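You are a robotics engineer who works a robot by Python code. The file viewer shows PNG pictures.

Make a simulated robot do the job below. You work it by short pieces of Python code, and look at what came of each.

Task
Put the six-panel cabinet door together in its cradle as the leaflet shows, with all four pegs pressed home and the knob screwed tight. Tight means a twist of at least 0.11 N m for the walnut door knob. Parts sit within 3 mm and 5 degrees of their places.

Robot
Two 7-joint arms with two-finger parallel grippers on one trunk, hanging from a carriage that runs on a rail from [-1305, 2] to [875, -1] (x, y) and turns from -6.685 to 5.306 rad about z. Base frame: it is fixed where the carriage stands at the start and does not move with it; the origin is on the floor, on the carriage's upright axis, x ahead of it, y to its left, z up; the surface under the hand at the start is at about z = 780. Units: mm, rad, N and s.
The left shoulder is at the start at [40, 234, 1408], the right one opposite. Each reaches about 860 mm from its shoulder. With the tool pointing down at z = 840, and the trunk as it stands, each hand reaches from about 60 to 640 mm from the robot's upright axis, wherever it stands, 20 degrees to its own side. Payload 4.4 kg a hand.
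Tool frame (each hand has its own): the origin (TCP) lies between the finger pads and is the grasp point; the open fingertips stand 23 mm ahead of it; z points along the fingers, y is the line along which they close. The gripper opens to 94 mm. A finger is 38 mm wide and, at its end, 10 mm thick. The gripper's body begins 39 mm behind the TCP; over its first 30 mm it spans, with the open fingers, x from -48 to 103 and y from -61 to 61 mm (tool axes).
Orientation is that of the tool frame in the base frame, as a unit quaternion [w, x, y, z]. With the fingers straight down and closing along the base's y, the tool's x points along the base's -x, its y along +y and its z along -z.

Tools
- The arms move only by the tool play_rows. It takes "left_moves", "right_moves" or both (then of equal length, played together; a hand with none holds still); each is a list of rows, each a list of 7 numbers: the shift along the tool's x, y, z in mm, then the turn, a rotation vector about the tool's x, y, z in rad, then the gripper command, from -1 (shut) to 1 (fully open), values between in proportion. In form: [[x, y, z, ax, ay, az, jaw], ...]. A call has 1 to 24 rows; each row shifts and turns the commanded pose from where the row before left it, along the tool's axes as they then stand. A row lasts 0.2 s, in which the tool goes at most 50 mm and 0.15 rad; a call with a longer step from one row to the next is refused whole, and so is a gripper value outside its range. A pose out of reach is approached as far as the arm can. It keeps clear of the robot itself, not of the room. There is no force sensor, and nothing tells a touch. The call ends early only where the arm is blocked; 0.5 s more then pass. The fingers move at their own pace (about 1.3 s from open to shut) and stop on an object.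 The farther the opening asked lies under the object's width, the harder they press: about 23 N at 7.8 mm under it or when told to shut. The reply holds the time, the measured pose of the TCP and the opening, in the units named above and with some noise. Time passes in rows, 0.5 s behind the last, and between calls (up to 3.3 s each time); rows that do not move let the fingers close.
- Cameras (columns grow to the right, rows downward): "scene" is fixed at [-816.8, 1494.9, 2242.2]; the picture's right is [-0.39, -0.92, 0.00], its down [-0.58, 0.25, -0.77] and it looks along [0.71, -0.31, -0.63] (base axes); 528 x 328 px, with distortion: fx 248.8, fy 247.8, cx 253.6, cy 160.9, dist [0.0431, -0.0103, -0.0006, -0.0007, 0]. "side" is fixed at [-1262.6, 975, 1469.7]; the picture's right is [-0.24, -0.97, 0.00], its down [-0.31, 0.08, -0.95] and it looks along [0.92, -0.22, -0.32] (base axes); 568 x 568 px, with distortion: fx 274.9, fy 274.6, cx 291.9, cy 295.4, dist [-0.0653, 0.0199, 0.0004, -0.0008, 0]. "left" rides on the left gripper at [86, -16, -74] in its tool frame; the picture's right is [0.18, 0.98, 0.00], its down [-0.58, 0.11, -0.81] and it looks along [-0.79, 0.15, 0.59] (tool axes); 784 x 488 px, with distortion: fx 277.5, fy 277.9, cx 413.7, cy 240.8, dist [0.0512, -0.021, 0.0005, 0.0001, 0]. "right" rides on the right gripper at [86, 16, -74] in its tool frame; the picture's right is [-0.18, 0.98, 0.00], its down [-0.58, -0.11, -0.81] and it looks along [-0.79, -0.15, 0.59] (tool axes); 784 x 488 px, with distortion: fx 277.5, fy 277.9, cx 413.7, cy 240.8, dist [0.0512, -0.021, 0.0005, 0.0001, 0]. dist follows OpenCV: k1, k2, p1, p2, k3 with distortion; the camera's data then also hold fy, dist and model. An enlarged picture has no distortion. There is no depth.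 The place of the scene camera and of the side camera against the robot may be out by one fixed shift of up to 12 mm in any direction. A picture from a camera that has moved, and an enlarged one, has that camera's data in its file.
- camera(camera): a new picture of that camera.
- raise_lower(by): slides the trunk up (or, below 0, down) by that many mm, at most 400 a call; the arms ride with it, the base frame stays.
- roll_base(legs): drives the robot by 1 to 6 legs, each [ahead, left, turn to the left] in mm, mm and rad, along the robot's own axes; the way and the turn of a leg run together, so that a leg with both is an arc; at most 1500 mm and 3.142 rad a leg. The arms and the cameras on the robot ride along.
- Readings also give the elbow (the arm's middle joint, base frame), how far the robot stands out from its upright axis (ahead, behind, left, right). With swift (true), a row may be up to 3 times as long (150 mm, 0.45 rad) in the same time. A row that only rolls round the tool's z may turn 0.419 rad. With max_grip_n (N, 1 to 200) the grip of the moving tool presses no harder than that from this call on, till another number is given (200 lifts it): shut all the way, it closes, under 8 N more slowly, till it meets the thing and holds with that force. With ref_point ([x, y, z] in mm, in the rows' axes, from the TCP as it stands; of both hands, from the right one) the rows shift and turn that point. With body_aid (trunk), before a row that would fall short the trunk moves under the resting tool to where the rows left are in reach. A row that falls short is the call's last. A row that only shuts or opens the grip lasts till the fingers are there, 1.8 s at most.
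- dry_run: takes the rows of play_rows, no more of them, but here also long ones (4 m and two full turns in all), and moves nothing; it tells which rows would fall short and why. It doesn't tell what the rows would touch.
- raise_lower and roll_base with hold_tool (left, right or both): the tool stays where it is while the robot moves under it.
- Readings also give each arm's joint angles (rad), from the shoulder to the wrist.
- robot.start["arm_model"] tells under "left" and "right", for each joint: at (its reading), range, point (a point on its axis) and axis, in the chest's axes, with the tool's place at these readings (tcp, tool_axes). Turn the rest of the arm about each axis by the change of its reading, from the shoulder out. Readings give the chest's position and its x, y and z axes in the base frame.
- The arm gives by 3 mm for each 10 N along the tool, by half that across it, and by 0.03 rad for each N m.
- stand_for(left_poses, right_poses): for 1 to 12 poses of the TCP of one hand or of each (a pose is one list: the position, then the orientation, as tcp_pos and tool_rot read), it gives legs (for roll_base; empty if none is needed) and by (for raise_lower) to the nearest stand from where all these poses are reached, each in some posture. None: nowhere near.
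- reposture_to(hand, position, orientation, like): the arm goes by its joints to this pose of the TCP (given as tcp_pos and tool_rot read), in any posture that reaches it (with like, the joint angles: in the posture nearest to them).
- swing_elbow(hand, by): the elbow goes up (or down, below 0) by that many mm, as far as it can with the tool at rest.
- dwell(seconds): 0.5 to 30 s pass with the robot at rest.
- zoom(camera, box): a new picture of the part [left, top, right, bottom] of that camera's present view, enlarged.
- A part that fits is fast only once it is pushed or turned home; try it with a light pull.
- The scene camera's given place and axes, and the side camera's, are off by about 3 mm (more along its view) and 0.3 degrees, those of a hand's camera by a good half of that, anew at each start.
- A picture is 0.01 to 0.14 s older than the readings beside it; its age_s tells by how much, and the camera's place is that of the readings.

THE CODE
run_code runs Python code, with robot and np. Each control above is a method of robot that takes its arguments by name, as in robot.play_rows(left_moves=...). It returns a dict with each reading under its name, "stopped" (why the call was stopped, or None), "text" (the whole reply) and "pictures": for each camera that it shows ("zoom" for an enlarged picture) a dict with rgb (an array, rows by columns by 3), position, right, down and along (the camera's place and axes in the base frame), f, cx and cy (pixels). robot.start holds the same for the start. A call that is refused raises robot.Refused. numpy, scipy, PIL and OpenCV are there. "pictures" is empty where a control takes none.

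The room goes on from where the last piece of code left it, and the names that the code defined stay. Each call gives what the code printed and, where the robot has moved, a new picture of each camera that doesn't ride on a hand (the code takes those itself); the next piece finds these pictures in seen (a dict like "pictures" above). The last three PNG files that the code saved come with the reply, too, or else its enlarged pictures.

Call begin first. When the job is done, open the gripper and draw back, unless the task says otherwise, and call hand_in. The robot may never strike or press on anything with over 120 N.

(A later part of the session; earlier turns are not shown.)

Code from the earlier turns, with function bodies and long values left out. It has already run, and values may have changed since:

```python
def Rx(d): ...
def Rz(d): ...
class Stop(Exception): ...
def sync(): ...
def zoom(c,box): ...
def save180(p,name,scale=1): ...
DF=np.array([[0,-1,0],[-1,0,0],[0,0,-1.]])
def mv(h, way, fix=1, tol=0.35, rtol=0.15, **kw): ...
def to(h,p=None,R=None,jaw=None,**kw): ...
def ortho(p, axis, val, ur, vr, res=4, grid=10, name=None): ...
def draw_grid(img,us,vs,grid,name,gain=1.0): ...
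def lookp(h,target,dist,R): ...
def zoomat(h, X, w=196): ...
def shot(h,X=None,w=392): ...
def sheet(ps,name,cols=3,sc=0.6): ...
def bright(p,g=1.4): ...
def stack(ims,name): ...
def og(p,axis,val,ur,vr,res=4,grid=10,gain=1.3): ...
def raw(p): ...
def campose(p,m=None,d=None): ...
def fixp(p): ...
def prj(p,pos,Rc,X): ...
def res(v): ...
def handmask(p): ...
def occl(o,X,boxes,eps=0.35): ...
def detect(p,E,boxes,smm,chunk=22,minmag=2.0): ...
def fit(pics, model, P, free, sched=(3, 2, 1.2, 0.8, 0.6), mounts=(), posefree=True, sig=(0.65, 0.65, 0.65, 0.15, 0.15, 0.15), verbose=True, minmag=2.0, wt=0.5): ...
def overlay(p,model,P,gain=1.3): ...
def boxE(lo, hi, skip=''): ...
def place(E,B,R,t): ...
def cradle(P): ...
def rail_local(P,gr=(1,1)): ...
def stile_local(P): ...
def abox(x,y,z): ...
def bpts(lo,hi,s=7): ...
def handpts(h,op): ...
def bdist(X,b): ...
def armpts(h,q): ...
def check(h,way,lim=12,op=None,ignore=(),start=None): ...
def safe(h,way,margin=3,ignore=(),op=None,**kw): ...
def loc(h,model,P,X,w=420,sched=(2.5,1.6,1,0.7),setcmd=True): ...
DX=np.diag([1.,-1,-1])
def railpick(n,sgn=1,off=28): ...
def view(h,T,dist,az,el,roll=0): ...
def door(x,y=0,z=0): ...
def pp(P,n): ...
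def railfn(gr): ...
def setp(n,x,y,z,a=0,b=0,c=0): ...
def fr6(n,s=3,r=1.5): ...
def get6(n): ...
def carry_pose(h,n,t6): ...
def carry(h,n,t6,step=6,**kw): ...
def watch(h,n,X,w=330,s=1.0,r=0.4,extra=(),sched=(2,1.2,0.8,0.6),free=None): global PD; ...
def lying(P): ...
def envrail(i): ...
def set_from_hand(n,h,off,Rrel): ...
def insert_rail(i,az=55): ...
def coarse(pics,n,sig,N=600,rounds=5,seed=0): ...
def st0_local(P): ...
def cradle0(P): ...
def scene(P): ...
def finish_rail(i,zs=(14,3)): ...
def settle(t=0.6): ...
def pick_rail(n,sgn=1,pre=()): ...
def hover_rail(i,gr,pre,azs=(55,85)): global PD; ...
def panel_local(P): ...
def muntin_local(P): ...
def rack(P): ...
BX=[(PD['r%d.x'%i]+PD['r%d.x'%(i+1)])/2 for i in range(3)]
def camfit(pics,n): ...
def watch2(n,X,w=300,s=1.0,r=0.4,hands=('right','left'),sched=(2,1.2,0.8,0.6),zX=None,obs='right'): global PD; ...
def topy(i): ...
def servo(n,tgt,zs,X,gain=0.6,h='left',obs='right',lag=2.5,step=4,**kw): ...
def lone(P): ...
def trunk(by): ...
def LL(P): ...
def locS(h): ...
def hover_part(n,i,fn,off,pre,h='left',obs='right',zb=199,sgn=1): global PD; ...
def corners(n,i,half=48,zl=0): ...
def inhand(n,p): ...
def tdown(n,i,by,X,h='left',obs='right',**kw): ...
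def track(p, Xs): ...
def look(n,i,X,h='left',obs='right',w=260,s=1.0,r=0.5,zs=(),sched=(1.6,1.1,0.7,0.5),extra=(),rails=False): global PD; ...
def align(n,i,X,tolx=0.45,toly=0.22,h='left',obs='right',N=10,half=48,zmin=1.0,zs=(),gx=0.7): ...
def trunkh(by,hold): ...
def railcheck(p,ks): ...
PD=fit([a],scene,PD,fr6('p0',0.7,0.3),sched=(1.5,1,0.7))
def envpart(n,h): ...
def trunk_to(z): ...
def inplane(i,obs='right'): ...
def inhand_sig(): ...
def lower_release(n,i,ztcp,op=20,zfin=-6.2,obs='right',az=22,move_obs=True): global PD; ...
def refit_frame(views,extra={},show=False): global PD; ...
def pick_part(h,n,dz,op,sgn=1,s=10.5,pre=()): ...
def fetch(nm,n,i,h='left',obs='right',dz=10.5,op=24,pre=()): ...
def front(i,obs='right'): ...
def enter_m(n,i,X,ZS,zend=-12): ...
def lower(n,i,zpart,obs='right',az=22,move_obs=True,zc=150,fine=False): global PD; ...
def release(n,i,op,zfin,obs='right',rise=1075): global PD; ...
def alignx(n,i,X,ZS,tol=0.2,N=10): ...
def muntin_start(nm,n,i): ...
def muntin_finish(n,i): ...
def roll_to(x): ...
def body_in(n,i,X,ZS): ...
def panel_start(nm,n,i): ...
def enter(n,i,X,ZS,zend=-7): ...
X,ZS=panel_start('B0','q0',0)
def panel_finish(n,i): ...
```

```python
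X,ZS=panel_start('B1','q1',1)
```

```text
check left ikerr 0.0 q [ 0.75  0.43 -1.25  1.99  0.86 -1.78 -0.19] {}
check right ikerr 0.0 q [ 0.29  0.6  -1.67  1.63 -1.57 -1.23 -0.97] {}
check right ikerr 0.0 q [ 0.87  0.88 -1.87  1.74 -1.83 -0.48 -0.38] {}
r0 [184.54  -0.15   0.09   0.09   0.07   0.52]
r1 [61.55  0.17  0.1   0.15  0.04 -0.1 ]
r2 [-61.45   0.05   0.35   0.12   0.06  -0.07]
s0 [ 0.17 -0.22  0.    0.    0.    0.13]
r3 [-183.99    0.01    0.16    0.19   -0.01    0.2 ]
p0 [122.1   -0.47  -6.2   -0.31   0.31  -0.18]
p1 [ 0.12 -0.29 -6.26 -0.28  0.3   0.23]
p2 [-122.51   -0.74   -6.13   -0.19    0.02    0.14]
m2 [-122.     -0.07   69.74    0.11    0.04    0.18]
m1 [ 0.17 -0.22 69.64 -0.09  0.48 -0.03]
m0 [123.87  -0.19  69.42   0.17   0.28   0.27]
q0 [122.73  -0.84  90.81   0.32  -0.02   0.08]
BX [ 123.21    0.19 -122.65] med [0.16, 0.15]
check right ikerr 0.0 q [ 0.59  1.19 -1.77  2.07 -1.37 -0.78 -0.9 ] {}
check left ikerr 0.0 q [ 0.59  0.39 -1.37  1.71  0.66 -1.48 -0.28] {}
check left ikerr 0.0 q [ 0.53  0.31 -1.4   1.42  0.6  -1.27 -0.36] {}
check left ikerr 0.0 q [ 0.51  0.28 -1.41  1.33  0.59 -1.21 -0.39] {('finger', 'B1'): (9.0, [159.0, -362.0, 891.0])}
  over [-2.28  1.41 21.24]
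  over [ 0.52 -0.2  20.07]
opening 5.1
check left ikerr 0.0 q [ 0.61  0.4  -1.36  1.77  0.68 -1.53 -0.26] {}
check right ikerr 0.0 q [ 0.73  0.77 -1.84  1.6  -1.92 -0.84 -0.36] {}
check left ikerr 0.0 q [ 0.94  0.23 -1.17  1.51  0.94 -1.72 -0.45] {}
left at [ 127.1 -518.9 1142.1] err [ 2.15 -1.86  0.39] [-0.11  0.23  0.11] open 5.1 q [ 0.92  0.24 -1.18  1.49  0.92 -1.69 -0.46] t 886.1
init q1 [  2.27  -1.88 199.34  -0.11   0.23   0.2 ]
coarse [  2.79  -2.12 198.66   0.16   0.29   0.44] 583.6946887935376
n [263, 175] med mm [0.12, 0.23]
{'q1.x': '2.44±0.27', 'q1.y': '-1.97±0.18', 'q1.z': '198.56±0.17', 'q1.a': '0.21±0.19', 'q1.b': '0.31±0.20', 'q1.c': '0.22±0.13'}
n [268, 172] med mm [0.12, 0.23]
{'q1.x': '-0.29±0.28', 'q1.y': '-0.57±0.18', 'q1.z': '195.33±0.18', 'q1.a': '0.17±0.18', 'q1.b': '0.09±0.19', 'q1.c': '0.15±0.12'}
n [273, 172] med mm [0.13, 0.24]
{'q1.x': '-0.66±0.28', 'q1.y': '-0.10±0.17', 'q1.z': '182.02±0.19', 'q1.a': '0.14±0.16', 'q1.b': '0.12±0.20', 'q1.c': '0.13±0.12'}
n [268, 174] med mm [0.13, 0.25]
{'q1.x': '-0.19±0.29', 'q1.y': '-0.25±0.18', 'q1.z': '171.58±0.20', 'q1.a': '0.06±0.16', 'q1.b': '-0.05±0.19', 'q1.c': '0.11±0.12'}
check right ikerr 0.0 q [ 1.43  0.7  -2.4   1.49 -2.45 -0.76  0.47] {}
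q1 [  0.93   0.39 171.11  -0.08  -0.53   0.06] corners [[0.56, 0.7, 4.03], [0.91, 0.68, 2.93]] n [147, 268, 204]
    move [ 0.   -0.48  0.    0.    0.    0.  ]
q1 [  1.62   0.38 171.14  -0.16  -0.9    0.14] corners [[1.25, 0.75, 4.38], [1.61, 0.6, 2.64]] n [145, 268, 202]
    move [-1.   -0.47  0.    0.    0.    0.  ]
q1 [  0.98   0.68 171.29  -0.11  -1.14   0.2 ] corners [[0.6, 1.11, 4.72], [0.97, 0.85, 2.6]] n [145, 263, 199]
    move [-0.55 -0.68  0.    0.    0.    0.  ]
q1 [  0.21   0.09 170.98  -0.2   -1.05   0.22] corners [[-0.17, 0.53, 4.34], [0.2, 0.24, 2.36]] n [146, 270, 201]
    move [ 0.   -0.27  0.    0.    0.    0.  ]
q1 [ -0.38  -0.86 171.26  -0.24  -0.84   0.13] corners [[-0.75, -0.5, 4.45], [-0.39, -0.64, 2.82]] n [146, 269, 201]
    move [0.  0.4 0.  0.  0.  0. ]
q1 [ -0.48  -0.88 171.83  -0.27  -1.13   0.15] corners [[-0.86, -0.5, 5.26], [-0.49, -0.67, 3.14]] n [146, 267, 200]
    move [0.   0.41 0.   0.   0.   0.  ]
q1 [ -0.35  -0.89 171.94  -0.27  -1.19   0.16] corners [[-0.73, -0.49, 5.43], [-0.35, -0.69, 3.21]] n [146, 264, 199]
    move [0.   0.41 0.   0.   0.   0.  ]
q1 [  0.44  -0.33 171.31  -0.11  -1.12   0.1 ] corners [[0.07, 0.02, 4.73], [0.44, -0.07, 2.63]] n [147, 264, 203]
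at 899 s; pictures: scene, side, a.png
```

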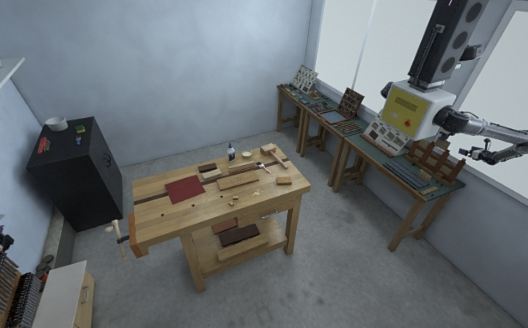

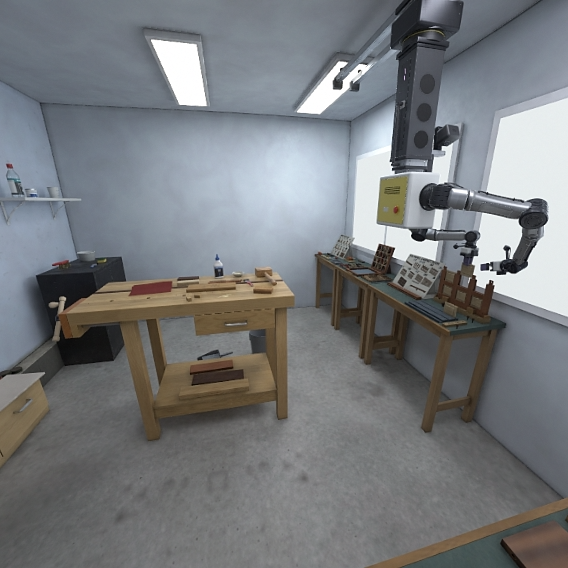

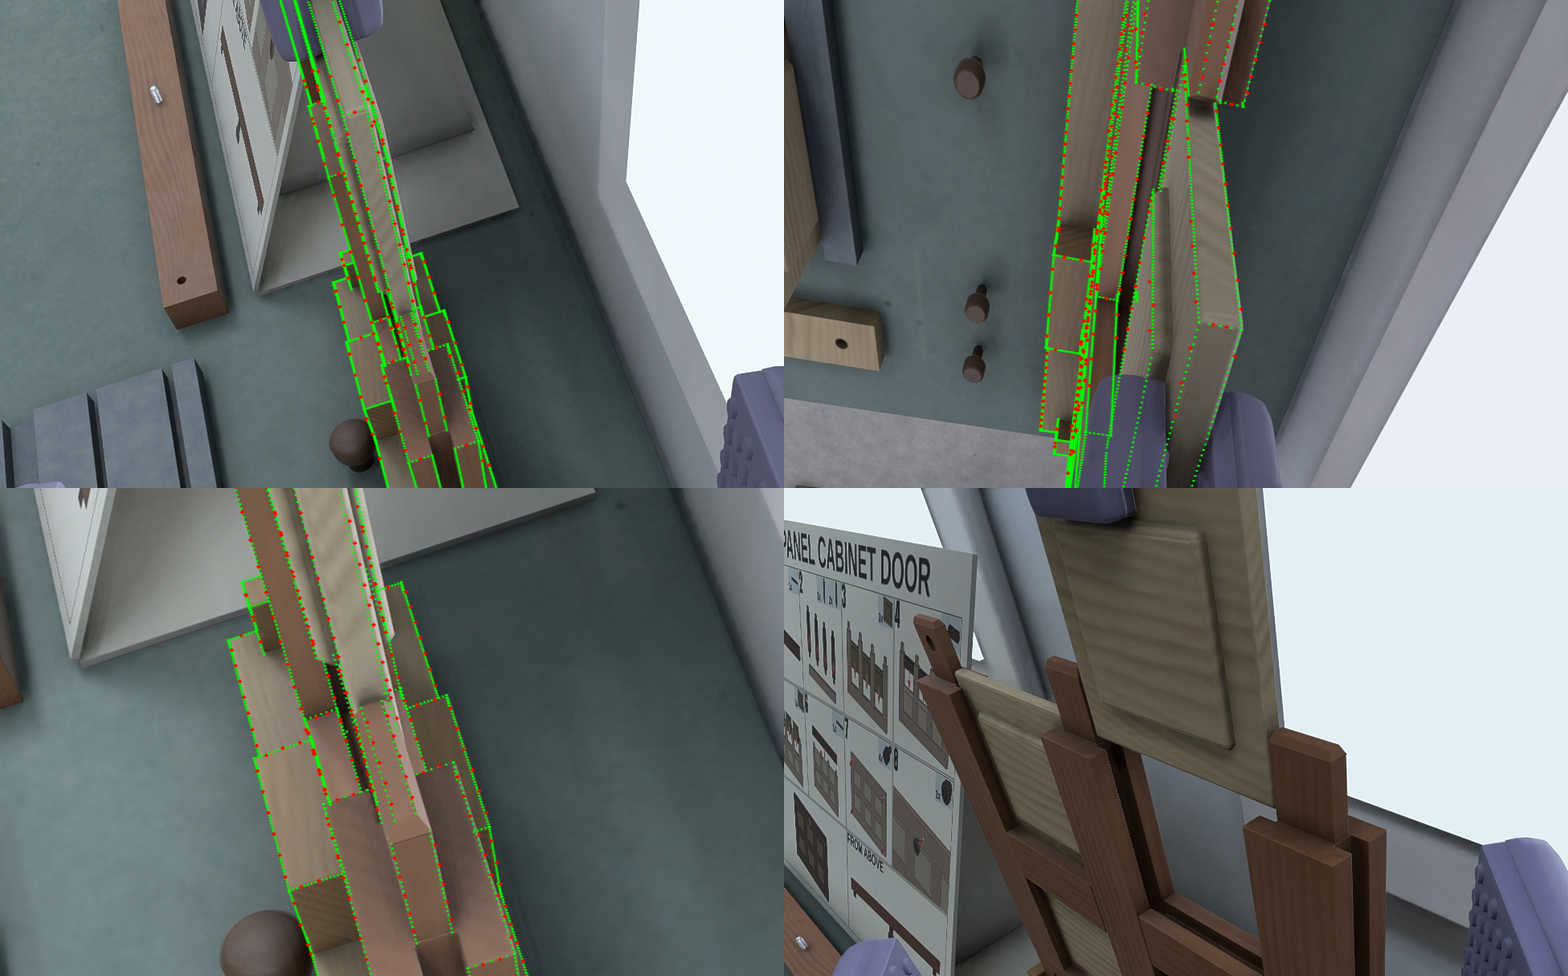

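```python
ps=enter('q1',1,X,ZS)
```

```text
q1 [ -0.13  -0.65 168.99  -0.11  -0.14  -0.01] corners [[-0.5, -0.41, 1.6], [-0.15, -0.31, 1.13]] n [147, 264, 203]
   lag -0.22 db -0.14 inhand [-10.29  -0.1   93.45   0.15  -0.15   0.11] [ 0.89  0.22 -1.2   1.43  0.88 -1.64 -0.48]
q1 [  0.12  -0.4  166.69  -0.16  -0.3   -0.05] corners [[-0.25, -0.2, -0.57], [0.11, -0.03, -1.3]] n [153, 266, 201]
   lag -0.20 db -0.16 inhand [-10.26  -0.16  93.27   0.11  -0.02   0.17] [ 0.9   0.22 -1.22  1.43  0.9  -1.63 -0.47]
q1 [  0.02  -0.35 164.43  -0.12  -0.38  -0.03] corners [[-0.34, -0.14, -2.77], [0.01, -0.01, -3.63]] n [147, 264, 199]
   lag -0.16 db -0.08 inhand [-10.24  -0.06  94.12   0.19   0.07   0.12] [ 0.9   0.22 -1.22  1.43  0.9  -1.63 -0.47]
q1 [ -0.1   -0.27 160.26  -0.15  -0.33   0.06] corners [[-0.46, 0.01, -6.98], [-0.11, -0.01, -7.75]] n [144, 235, 197]
   lag -0.17 db 0.05 inhand [-9.88 -0.55 93.34  0.05  0.05  0.07] [ 0.9   0.22 -1.21  1.43  0.89 -1.64 -0.47]
at 904 s; pictures: scene, side, b.png
```

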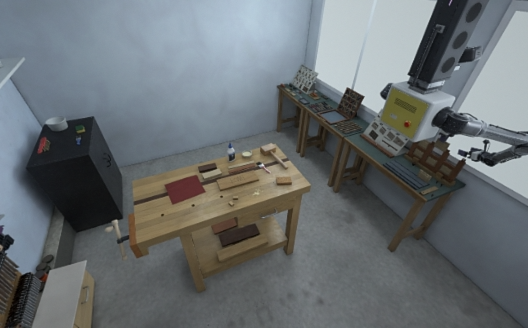

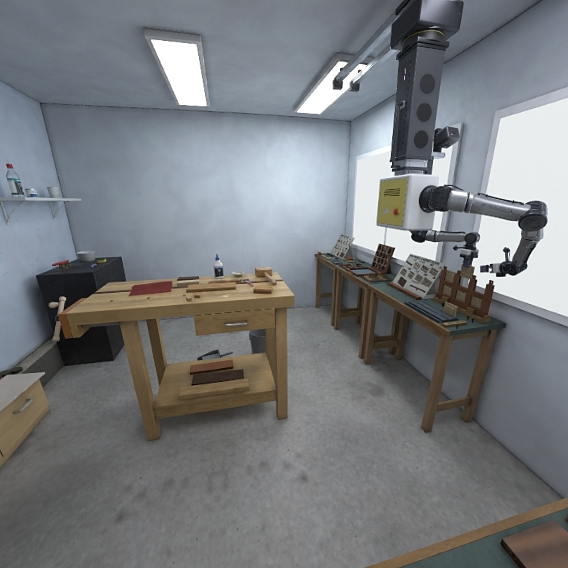

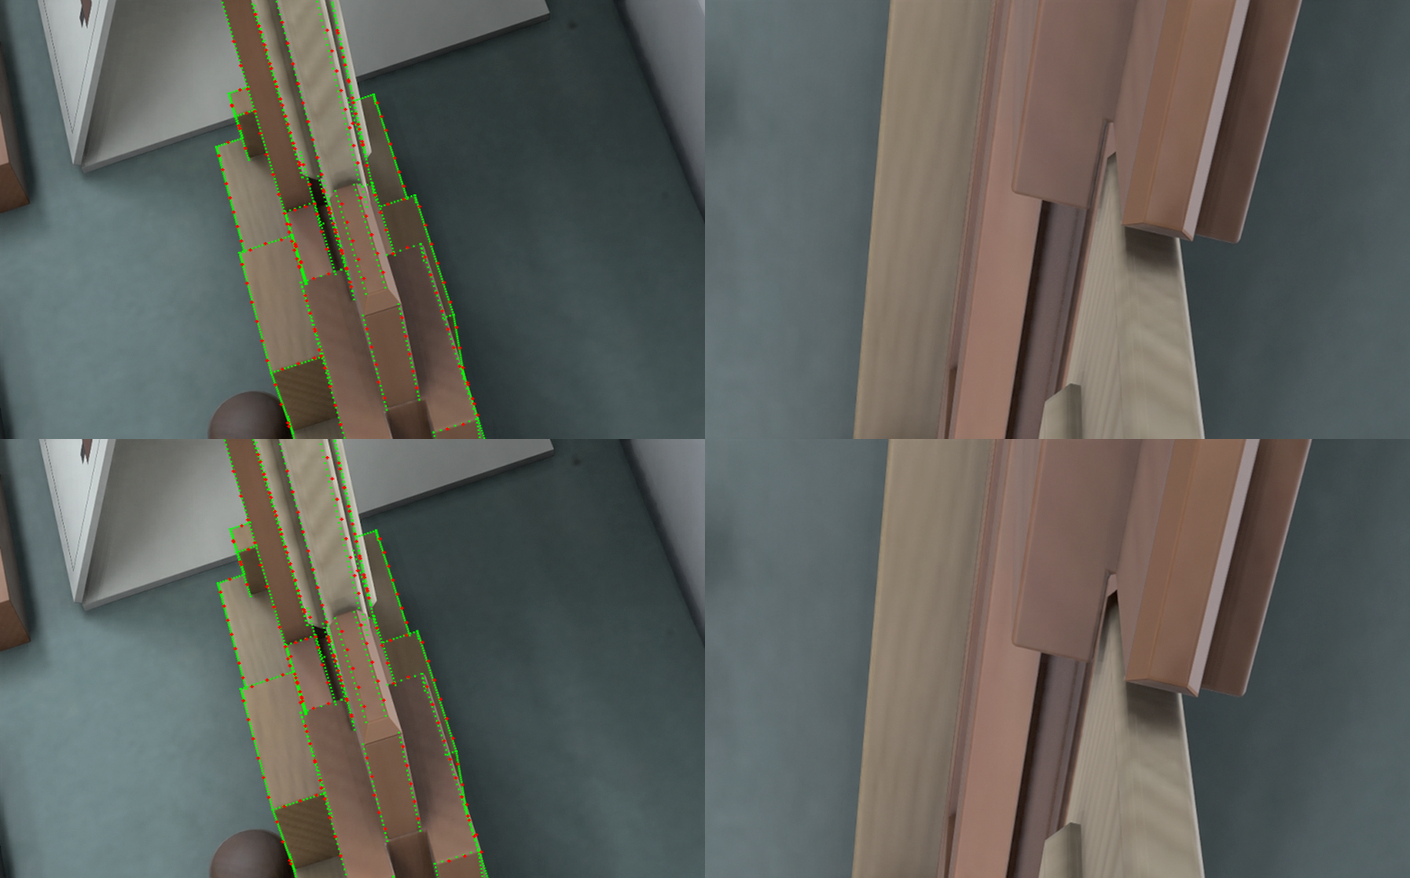

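```python
panel_finish('q1',1)
```

```text
check right ikerr 0.0 q [ 0.28  0.57 -1.54  1.58 -1.73 -1.16 -0.89] {}
[ 123.7 -518.2 1103.9] [ -0.79  -0.74 160.72  -0.04  -0.35  -0.07] [-0.04 -0.1 ] 355 
[ 124.5 -517.  1091.4] [ -0.29  -0.54 148.98   0.07  -0.28  -0.1 ] [-0.13 -0.01] 360 lag 0.27
[ 125.1 -516.8 1070.3] [ -0.35  -0.25 127.22   0.16  -0.28  -0.07] [-0.06  0.01] 354 lag 0.24
[ 125.  -517.7 1047.4] [  0.    -0.77 105.74   0.06  -0.41  -0.01] [-0.16 -0.02] 343 lag 0.52
[ 123.8 -517.4 1042. ] [-0.05 -0.62 98.84  0.03 -0.4   0.1 ] [-0.15 -0.04] 327 lag -0.66
[ 123.8 -517.4 1042. ] [-0.16 -0.65 98.71  0.   -0.35  0.25] [-0.16 -0.05] 331 
[ 125.  -519.7 1039. ] [-0.41 -0.66 96.9   0.04 -0.28  0.41] [-0.25 -0.07] 331 lag 0.39
[ 124.4 -517.4 1038.4] [-0.4  -0.89 94.92 -0.05 -0.35  0.58] [-0.2  -0.08] 325 lag 0.22
[ 124.4 -516.9 1035. ] [-0.5  -1.02 92.64 -0.15 -0.46  0.75] [-0.1  -0.04] 326 lag -0.08
[ 124.9 -517.9 1034.7] [-0.37 -1.28 91.32 -0.22 -0.5   0.87] [-0.13 -0.12] 324 lag 0.32
coarse [-0.16 -0.32 91.26 -0.04  0.3  -0.06] 491.3114400457326
n [361] med mm [0.14]
{'q1.x': '-0.41±0.39', 'q1.y': '-0.69±0.51', 'q1.z': '91.20±0.18', 'q1.a': '-0.13±0.28', 'q1.b': '0.13±0.17', 'q1.c': '0.08±0.28'}
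at 924 s; pictures: scene, side, a.png
```

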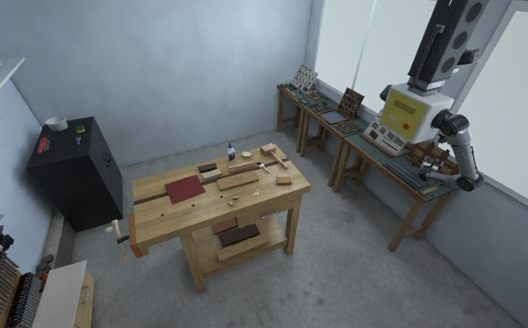

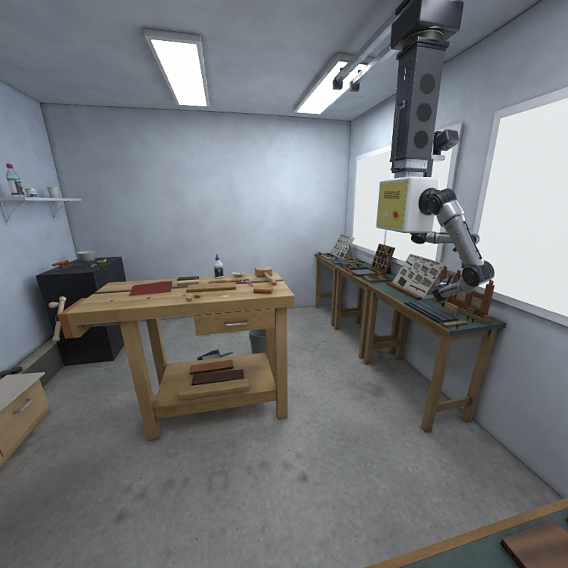

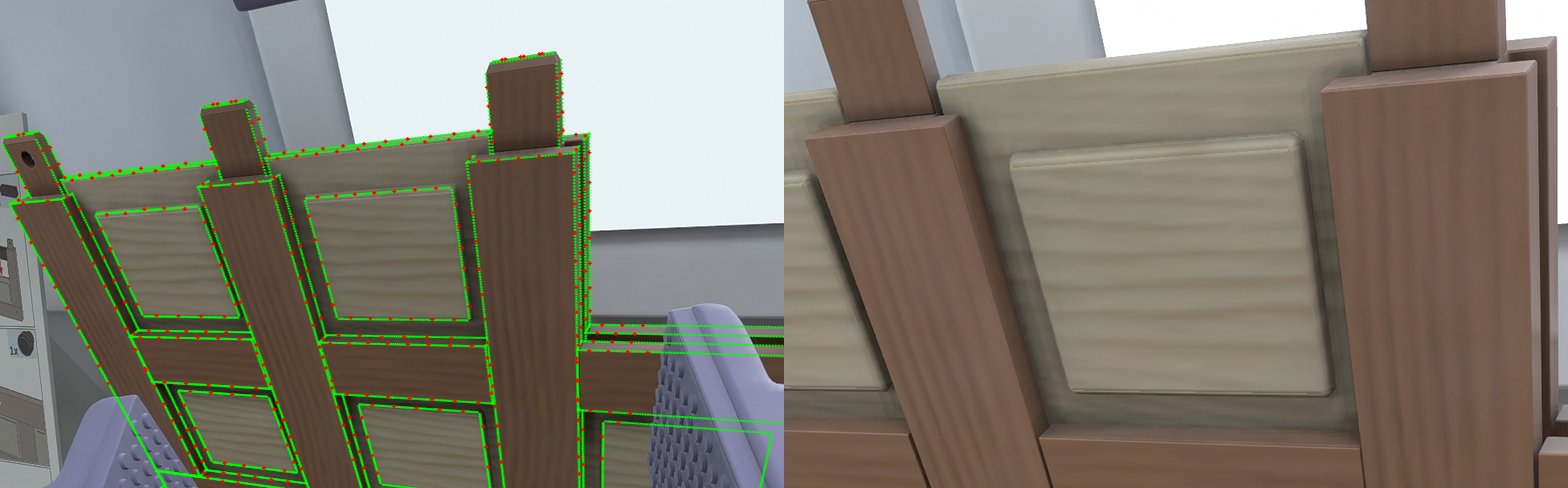

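```python
sync();safe('left',[((150,-380,1130),DX)]);safe('right',[((-150,-300,1060),Rz(22)@Rx(-90)@DF)])
roll_to(35)
X,ZS=panel_start('B2','q2',2)
```

```text
check left ikerr 0.0 q [ 0.78  0.39 -1.23  2.    0.89 -1.83 -0.15] {}
left at [ 149.4 -380.5 1129.4] err [-0.6 -0.5 -0.6] [-0.11  0.23  0.23] open 22.4 q [ 0.82  0.4  -1.28  2.    0.92 -1.79 -0.12] t 925.3
check right ikerr 0.0 q [ 0.34  1.1  -1.65  1.96 -1.63 -1.12 -0.78] {}
right at [-149.9 -298.5 1060.4] err [0.1 1.5 0.4] [-0.02  0.4  -0.03] open 93.9 q [ 0.33  1.1  -1.63  1.97 -1.63 -1.11 -0.8 ] t 927.2
None [31.3, -2.1, -1.594]
check left ikerr 0.0 q [ 0.81  0.35 -1.32  1.93  0.88 -1.76 -0.13] {}
check right ikerr 0.0 q [ 0.26  0.67 -1.62  1.65 -1.63 -1.2  -0.91] {}
check right ikerr 0.0 q [ 0.86  0.94 -1.86  1.72 -1.99 -0.5  -0.22] {}
r0 [184.43  -0.05   0.1    0.11  -0.02   0.52]
r1 [61.33 -0.12  0.11  0.2   0.04  0.02]
r2 [-61.27  -0.18   0.3    0.14   0.07  -0.12]
s0 [ 0.16 -0.2   0.    0.    0.    0.12]
r3 [-184.07    0.14    0.21    0.19    0.07    0.21]
p0 [122.1   -0.47  -6.2   -0.31   0.31  -0.18]
p1 [ 0.12 -0.29 -6.26 -0.28  0.3   0.23]
p2 [-122.51   -0.74   -6.13   -0.19    0.02    0.14]
m2 [-122.     -0.07   69.74    0.11    0.04    0.18]
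m1 [ 0.17 -0.22 69.64 -0.09  0.48 -0.03]
m0 [123.87  -0.19  69.42   0.17   0.28   0.27]
q0 [122.73  -0.84  90.81   0.32  -0.02   0.08]
q1 [-0.41 -0.69 91.2  -0.13  0.13  0.08]
BX [ 122.91    0.2  -122.47] med [0.19, 0.2]
check right ikerr 0.0 q [ 0.55  1.25 -1.72  2.03 -1.49 -0.75 -0.75] {}
check left ikerr 0.0 q [ 0.65  0.34 -1.44  1.67  0.69 -1.46 -0.22] {}
check left ikerr 0.0 q [ 0.58  0.26 -1.47  1.38  0.64 -1.26 -0.31] {}
check left ikerr 0.0 q [ 0.56  0.23 -1.47  1.3   0.63 -1.2  -0.34] {('finger', 'B2'): (9.0, [48.0, -362.0, 891.0])}
  over [-2.68  3.4  23.18]
  over [-0.18  1.24 23.05]
  over [-0.42  0.07 22.86]
opening 5.4
check left ikerr 0.0 q [ 0.67  0.34 -1.42  1.73  0.71 -1.52 -0.2 ] {}
check right ikerr 0.0 q [ 0.71  0.83 -1.8   1.59 -2.02 -0.85 -0.26] {}
check left ikerr 0.0 q [ 0.98  0.16 -1.23  1.44  0.96 -1.69 -0.41] {}
left at [   2.  -514.5 1142. ] err [-0.29  2.36  0.29] [ 0.11 -0.11 -0.57] open 5.4 q [ 0.96  0.16 -1.24  1.42  0.94 -1.67 -0.43] t 955.3
init q2 [-122.58    2.44  199.57    0.     -0.11   -0.48]
coarse [-121.93    2.12  199.61   -0.19    0.09   -0.52] 597.1382150904847
n [359, 130] med mm [0.13, 0.14]
{'q2.x': '-122.07±0.32', 'q2.y': '2.34±0.20', 'q2.z': '199.36±0.19', 'q2.a': '0.22±0.19', 'q2.b': '0.03±0.21', 'q2.c': '-0.54±0.13'}
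n [358, 141] med mm [0.13, 0.2]
{'q2.x': '-122.16±0.29', 'q2.y': '0.23±0.18', 'q2.z': '196.25±0.19', 'q2.a': '0.22±0.17', 'q2.b': '0.06±0.19', 'q2.c': '-0.07±0.12'}
n [359, 141] med mm [0.14, 0.13]
{'q2.x': '-122.83±0.28', 'q2.y': '-1.45±0.18', 'q2.z': '183.40±0.20', 'q2.a': '-0.09±0.16', 'q2.b': '-0.01±0.19', 'q2.c': '-0.11±0.12'}
n [354, 142] med mm [0.13, 0.19]
{'q2.x': '-122.77±0.29', 'q2.y': '-1.51±0.17', 'q2.z': '171.02±0.19', 'q2.a': '0.11±0.15', 'q2.b': '0.26±0.18', 'q2.c': '-0.13±0.11'}
check right ikerr 0.0 q [ 1.41  0.77 -2.36  1.46 -2.57 -0.8   0.55] {}
q2 [-122.25   -1.3   170.89    0.05    0.06   -0.06] corners [[0.1, -0.78, 3.13], [0.32, -0.86, 3.34]] n [164, 204, 195]
    move [0.   0.58 0.   0.   0.   0.  ]
q2 [-122.76   -0.79  170.69   -0.13   -0.17   -0.13] corners [[-0.41, -0.33, 3.12], [-0.19, -0.29, 2.95]] n [171, 196, 203]
    move [0.   0.22 0.   0.   0.   0.  ]
q2 [-122.83    0.54  170.81   -0.21   -0.42    0.03] corners [[-0.48, 1.12, 3.45], [-0.25, 0.9, 2.86]] n [172, 190, 203]
    move [ 0.   -0.71  0.    0.    0.    0.  ]
q2 [-122.27   -0.69  170.56   -0.32   -0.54   -0.01] corners [[0.08, -0.13, 3.3], [0.3, -0.3, 2.52]] n [175, 206, 205]
at 964 s; pictures: scene, side, a.png
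```

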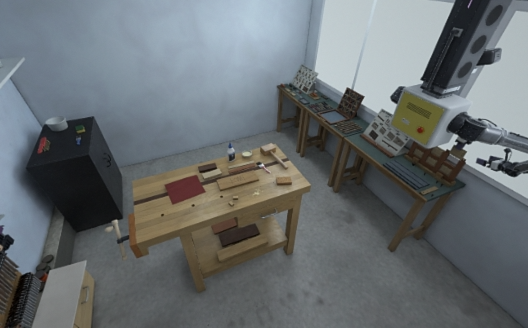

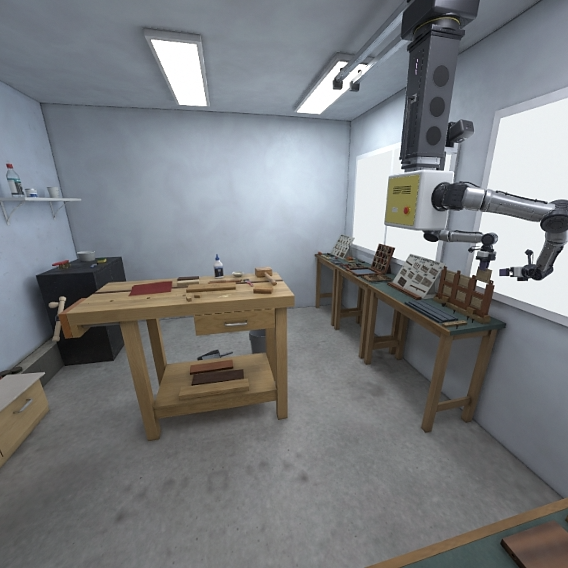

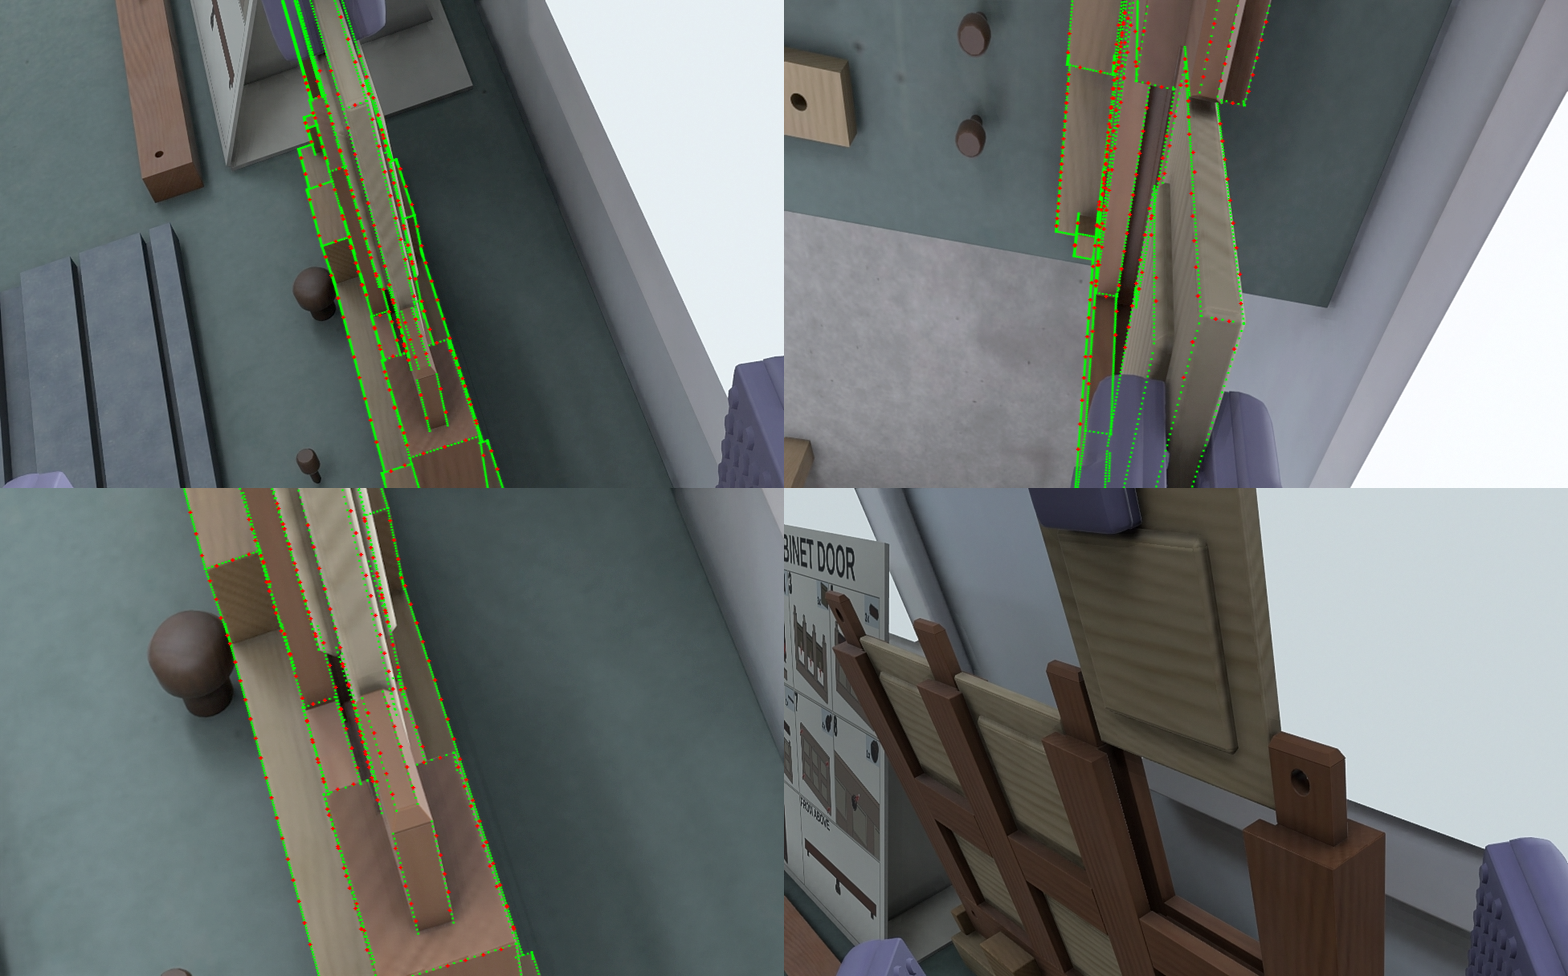

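```python
ps=enter('q2',2,X,ZS)
```

```text
q2 [-122.71   -0.49  167.95   -0.09   -0.23   -0.12] corners [[-0.36, -0.03, 0.43], [-0.14, -0.0, 0.16]] n [164, 195, 199]
   lag -0.51 db -0.23 inhand [-9.07 -0.09 91.99  0.32  0.4   0.05] [ 0.94  0.15 -1.28  1.35  0.92 -1.59 -0.44]
q2 [-122.54   -0.33  165.72   -0.15   -0.43   -0.13] corners [[-0.19, 0.11, -1.63], [0.04, 0.15, -2.24]] n [161, 193, 197]
   lag -0.13 db -0.21 inhand [-9.05 -0.05 92.65  0.29  0.58  0.07] [ 0.94  0.15 -1.27  1.35  0.92 -1.59 -0.44]
q2 [-122.16   -0.33  163.54   -0.25   -0.59   -0.12] corners [[0.2, 0.12, -3.68], [0.43, 0.13, -4.55]] n [158, 191, 204]
   lag -0.08 db -0.15 inhand [-8.64 -0.09 93.17  0.19  0.76  0.04] [ 0.94  0.15 -1.27  1.36  0.92 -1.59 -0.44]
q2 [-121.87   -0.36  159.32   -0.33   -0.83   -0.13] corners [[0.48, 0.07, -7.7], [0.72, 0.09, -8.97]] n [156, 203, 198]
   lag -0.22 db -0.24 inhand [-8.51 -0.13 93.01  0.1   1.03  0.02] [ 0.94  0.15 -1.28  1.36  0.92 -1.59 -0.44]
at 969 s; pictures: scene, side, b.png
```

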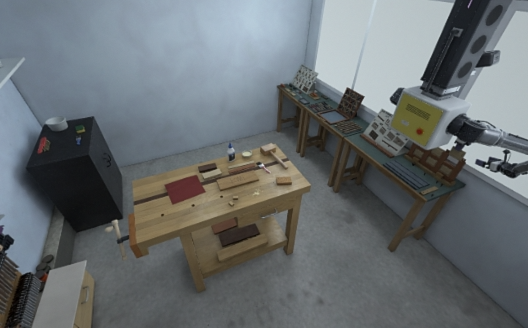

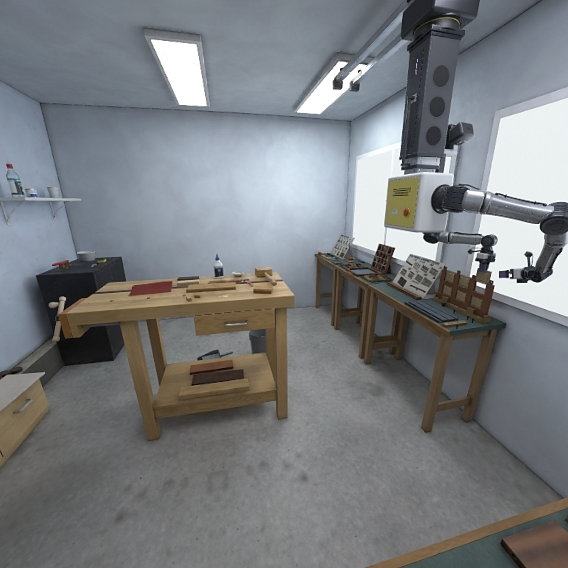

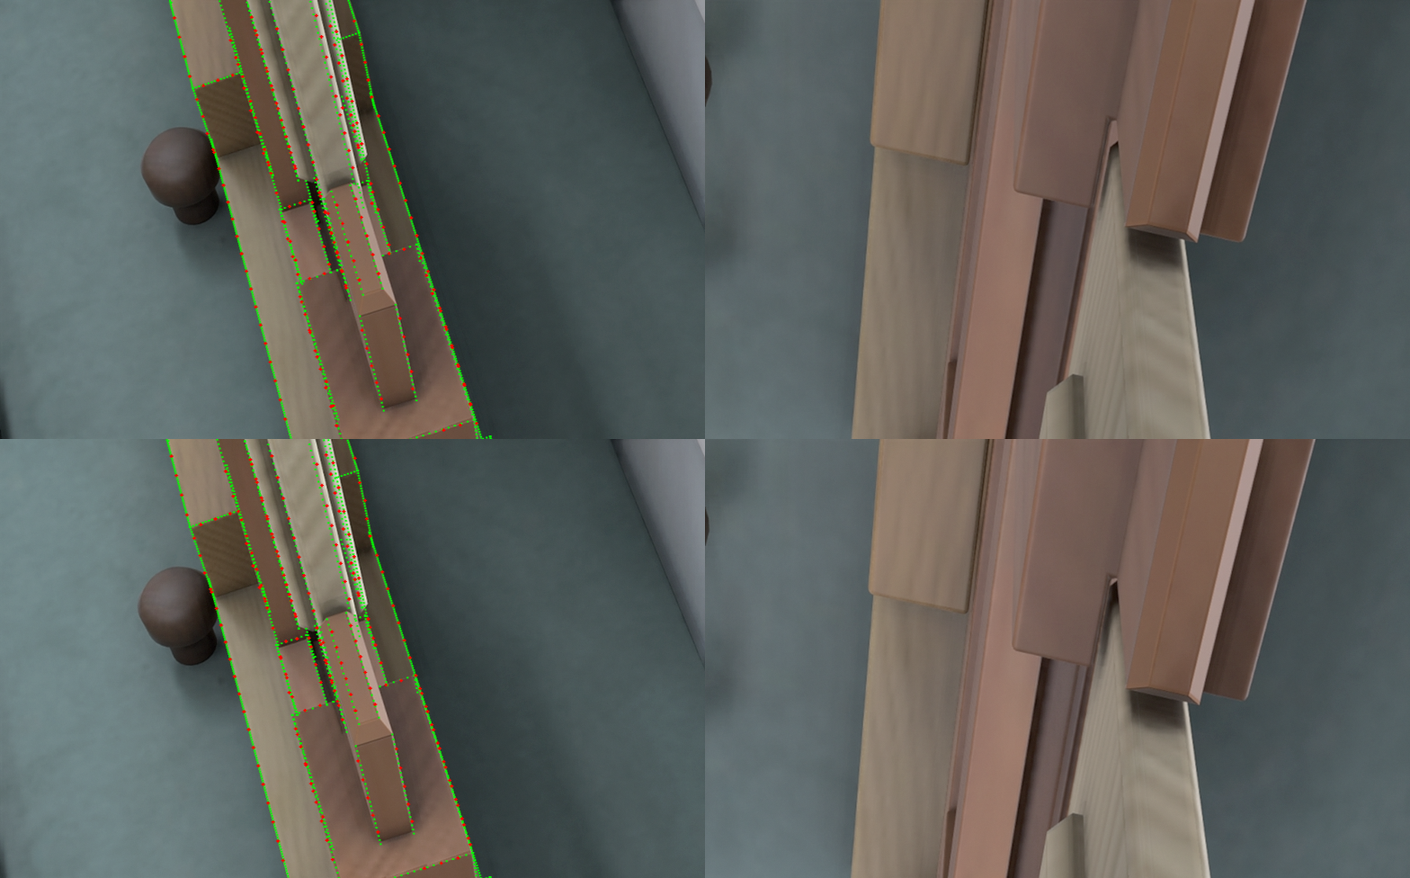

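```python
panel_finish('q2',2)
```

```text
check right ikerr 0.0 q [ 0.25  0.64 -1.51  1.61 -1.76 -1.15 -0.83] {}
[   1.9 -517.  1102.2] [-122.58   -0.76  159.7    -0.37   -0.67   -0.17] [-0.07  0.03] 361 
[   1.3 -517.4 1091.3] [-122.69   -0.66  147.86   -0.33   -0.48   -0.15] [-0.08  0.01] 365 lag 0.16
[   0.6 -516.6 1067.3] [-122.79   -0.69  125.93   -0.28   -0.34   -0.19] [-0.08  0.02] 348 lag 0.08
[   0.2 -517.5 1047.6] [-122.59   -0.76  104.34   -0.35   -0.43   -0.21] [-0.1   0.03] 341 lag 0.41
[   1.2 -515.6 1041.6] [-122.83   -0.63   99.15   -0.37   -0.41   -0.13] [-0.1  -0.01] 328 lag -0.35
[   1.2 -515.6 1041.6] [-123.1    -0.36   99.17   -0.41   -0.43   -0.02] [-0.09  0.01] 327 
[   0.5 -517.7 1040.3] [-123.21   -0.39   97.61   -0.47   -0.5     0.08] [-0.1  0. ] 331 lag 0.65
[   0.7 -516.7 1036.5] [-123.39   -0.2    95.29   -0.61   -0.66    0.3 ] [-0.08  0.02] 323 lag -0.12
[   1.  -517.  1033.7] [-123.57   -0.14   92.92   -0.69   -0.76    0.44] [-0.08  0.01] 317 lag -0.17
[   0.4 -517.6 1032.8] [-123.48   -0.23   91.75   -0.76   -0.84    0.59] [-0.1  0. ] 317 lag 0.75
[   0.3 -517.7 1032.7] [-123.44   -0.45   91.58   -0.82   -0.86    0.7 ] [-0.08  0.  ] 320 lag 0.58
coarse [-122.82   -0.4    91.78    0.26   -0.01    0.03] 492.1751464286404
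n [349] med mm [0.16]
{'q2.x': '-123.58±0.37', 'q2.y': '-0.13±0.53', 'q2.z': '92.33±0.20', 'q2.a': '0.35±0.28', 'q2.b': '-0.05±0.18', 'q2.c': '0.22±0.27'}
at 989 s; pictures: scene, side, a.png
```

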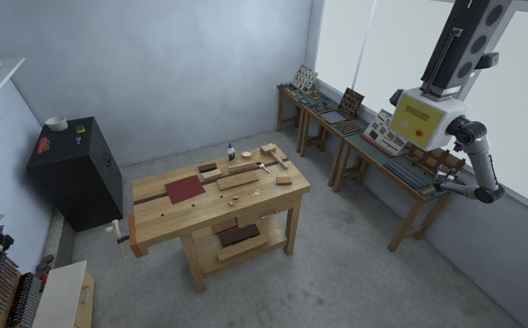

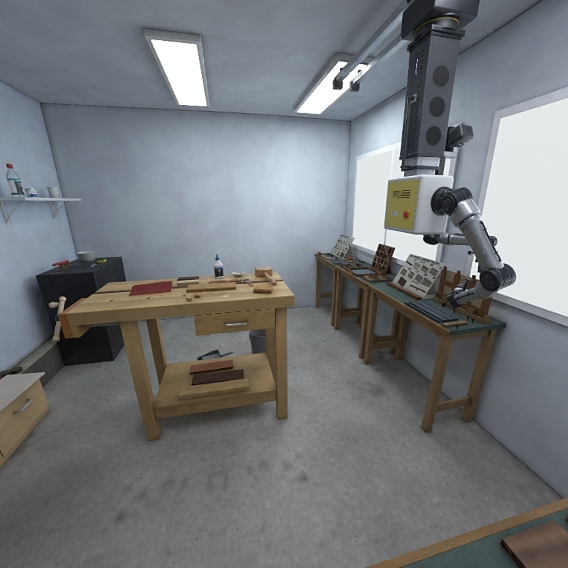

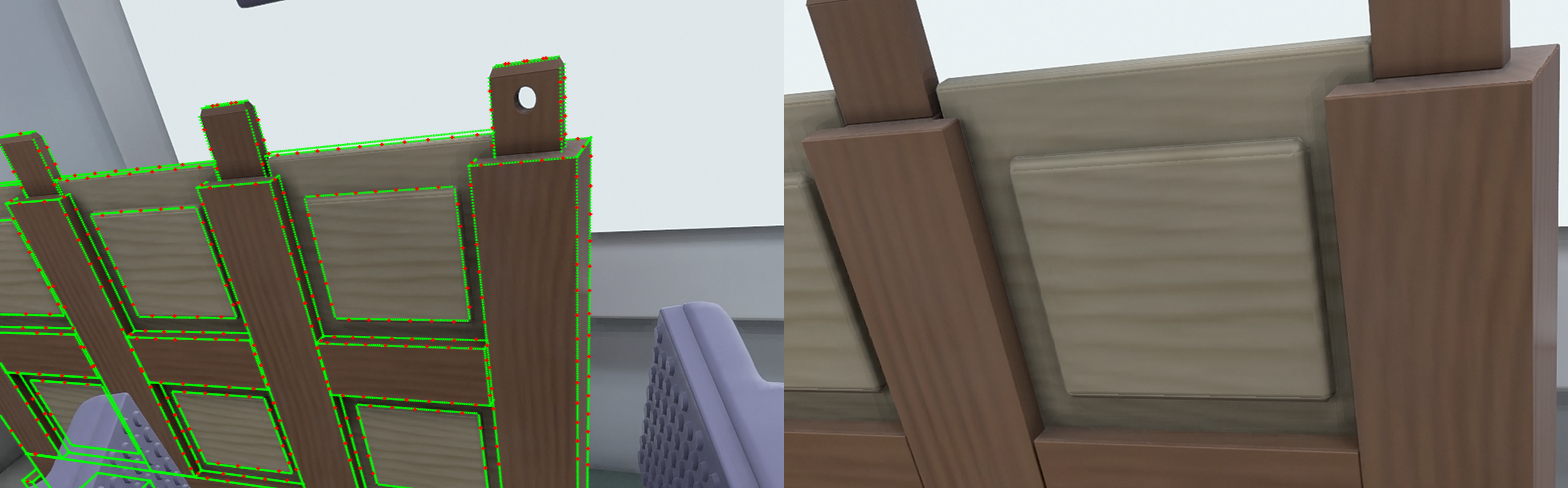

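```python
sync();trunk_to(1497)
safe('left',[((150,-380,1140),DX)],quiet=True)
PD['q2.z']=91.2
ex={}
for n in ('q0','q1','q2'): ex.update(fr6(n,0.5,0.3))
ps=refit_frame([('right',door(BX[2],0,120),260,5,15,560),('right',door(BX[2]+40,0,130),300,55,38,460),('right',door(BX[1]-30,0,130),340,10,20,560)],extra=ex,show=True)
```

```text
check left ikerr 0.0 q [ 0.78  0.64 -1.25  2.1   0.94 -1.7  -0.23] {}
check right ikerr 0.0 q [ 0.21  0.31 -1.45  1.26 -1.64 -1.35 -0.92] {}
check right ikerr 0.0 q [ 0.78  0.88 -1.76  1.75 -1.88 -0.42 -0.38] {}
check right ikerr 0.0 q [ 0.11  0.34 -1.48  1.57 -1.61 -1.28 -1.2 ] {}
r0 [184.46  -0.12   0.1    0.11   0.05   0.5 ]
r1 [61.39 -0.11  0.07  0.16  0.04  0.23]
r2 [-61.28  -0.32   0.3    0.12   0.02  -0.03]
s0 [ 0.08 -0.22  0.    0.    0.    0.11]
r3 [-183.98    0.04    0.25    0.18    0.11    0.09]
p0 [122.1   -0.47  -6.2   -0.31   0.31  -0.18]
p1 [ 0.12 -0.29 -6.26 -0.28  0.3   0.23]
p2 [-122.51   -0.74   -6.13   -0.19    0.02    0.14]
m2 [-122.     -0.07   69.74    0.11    0.04    0.18]
m1 [ 0.17 -0.22 69.64 -0.09  0.48 -0.03]
m0 [123.87  -0.19  69.42   0.17   0.28   0.27]
q0 [122.57  -0.75  90.85   0.29  -0.1    0.3 ]
q1 [-0.73 -0.96 90.98 -0.13  0.31  0.31]
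q2 [-123.7    -0.3    91.31    0.16   -0.08    0.32]
BX [ 123.06    0.15 -122.45] med [0.22, 0.18, 0.29]
at 999 s; pictures: scene, side, b.png
```

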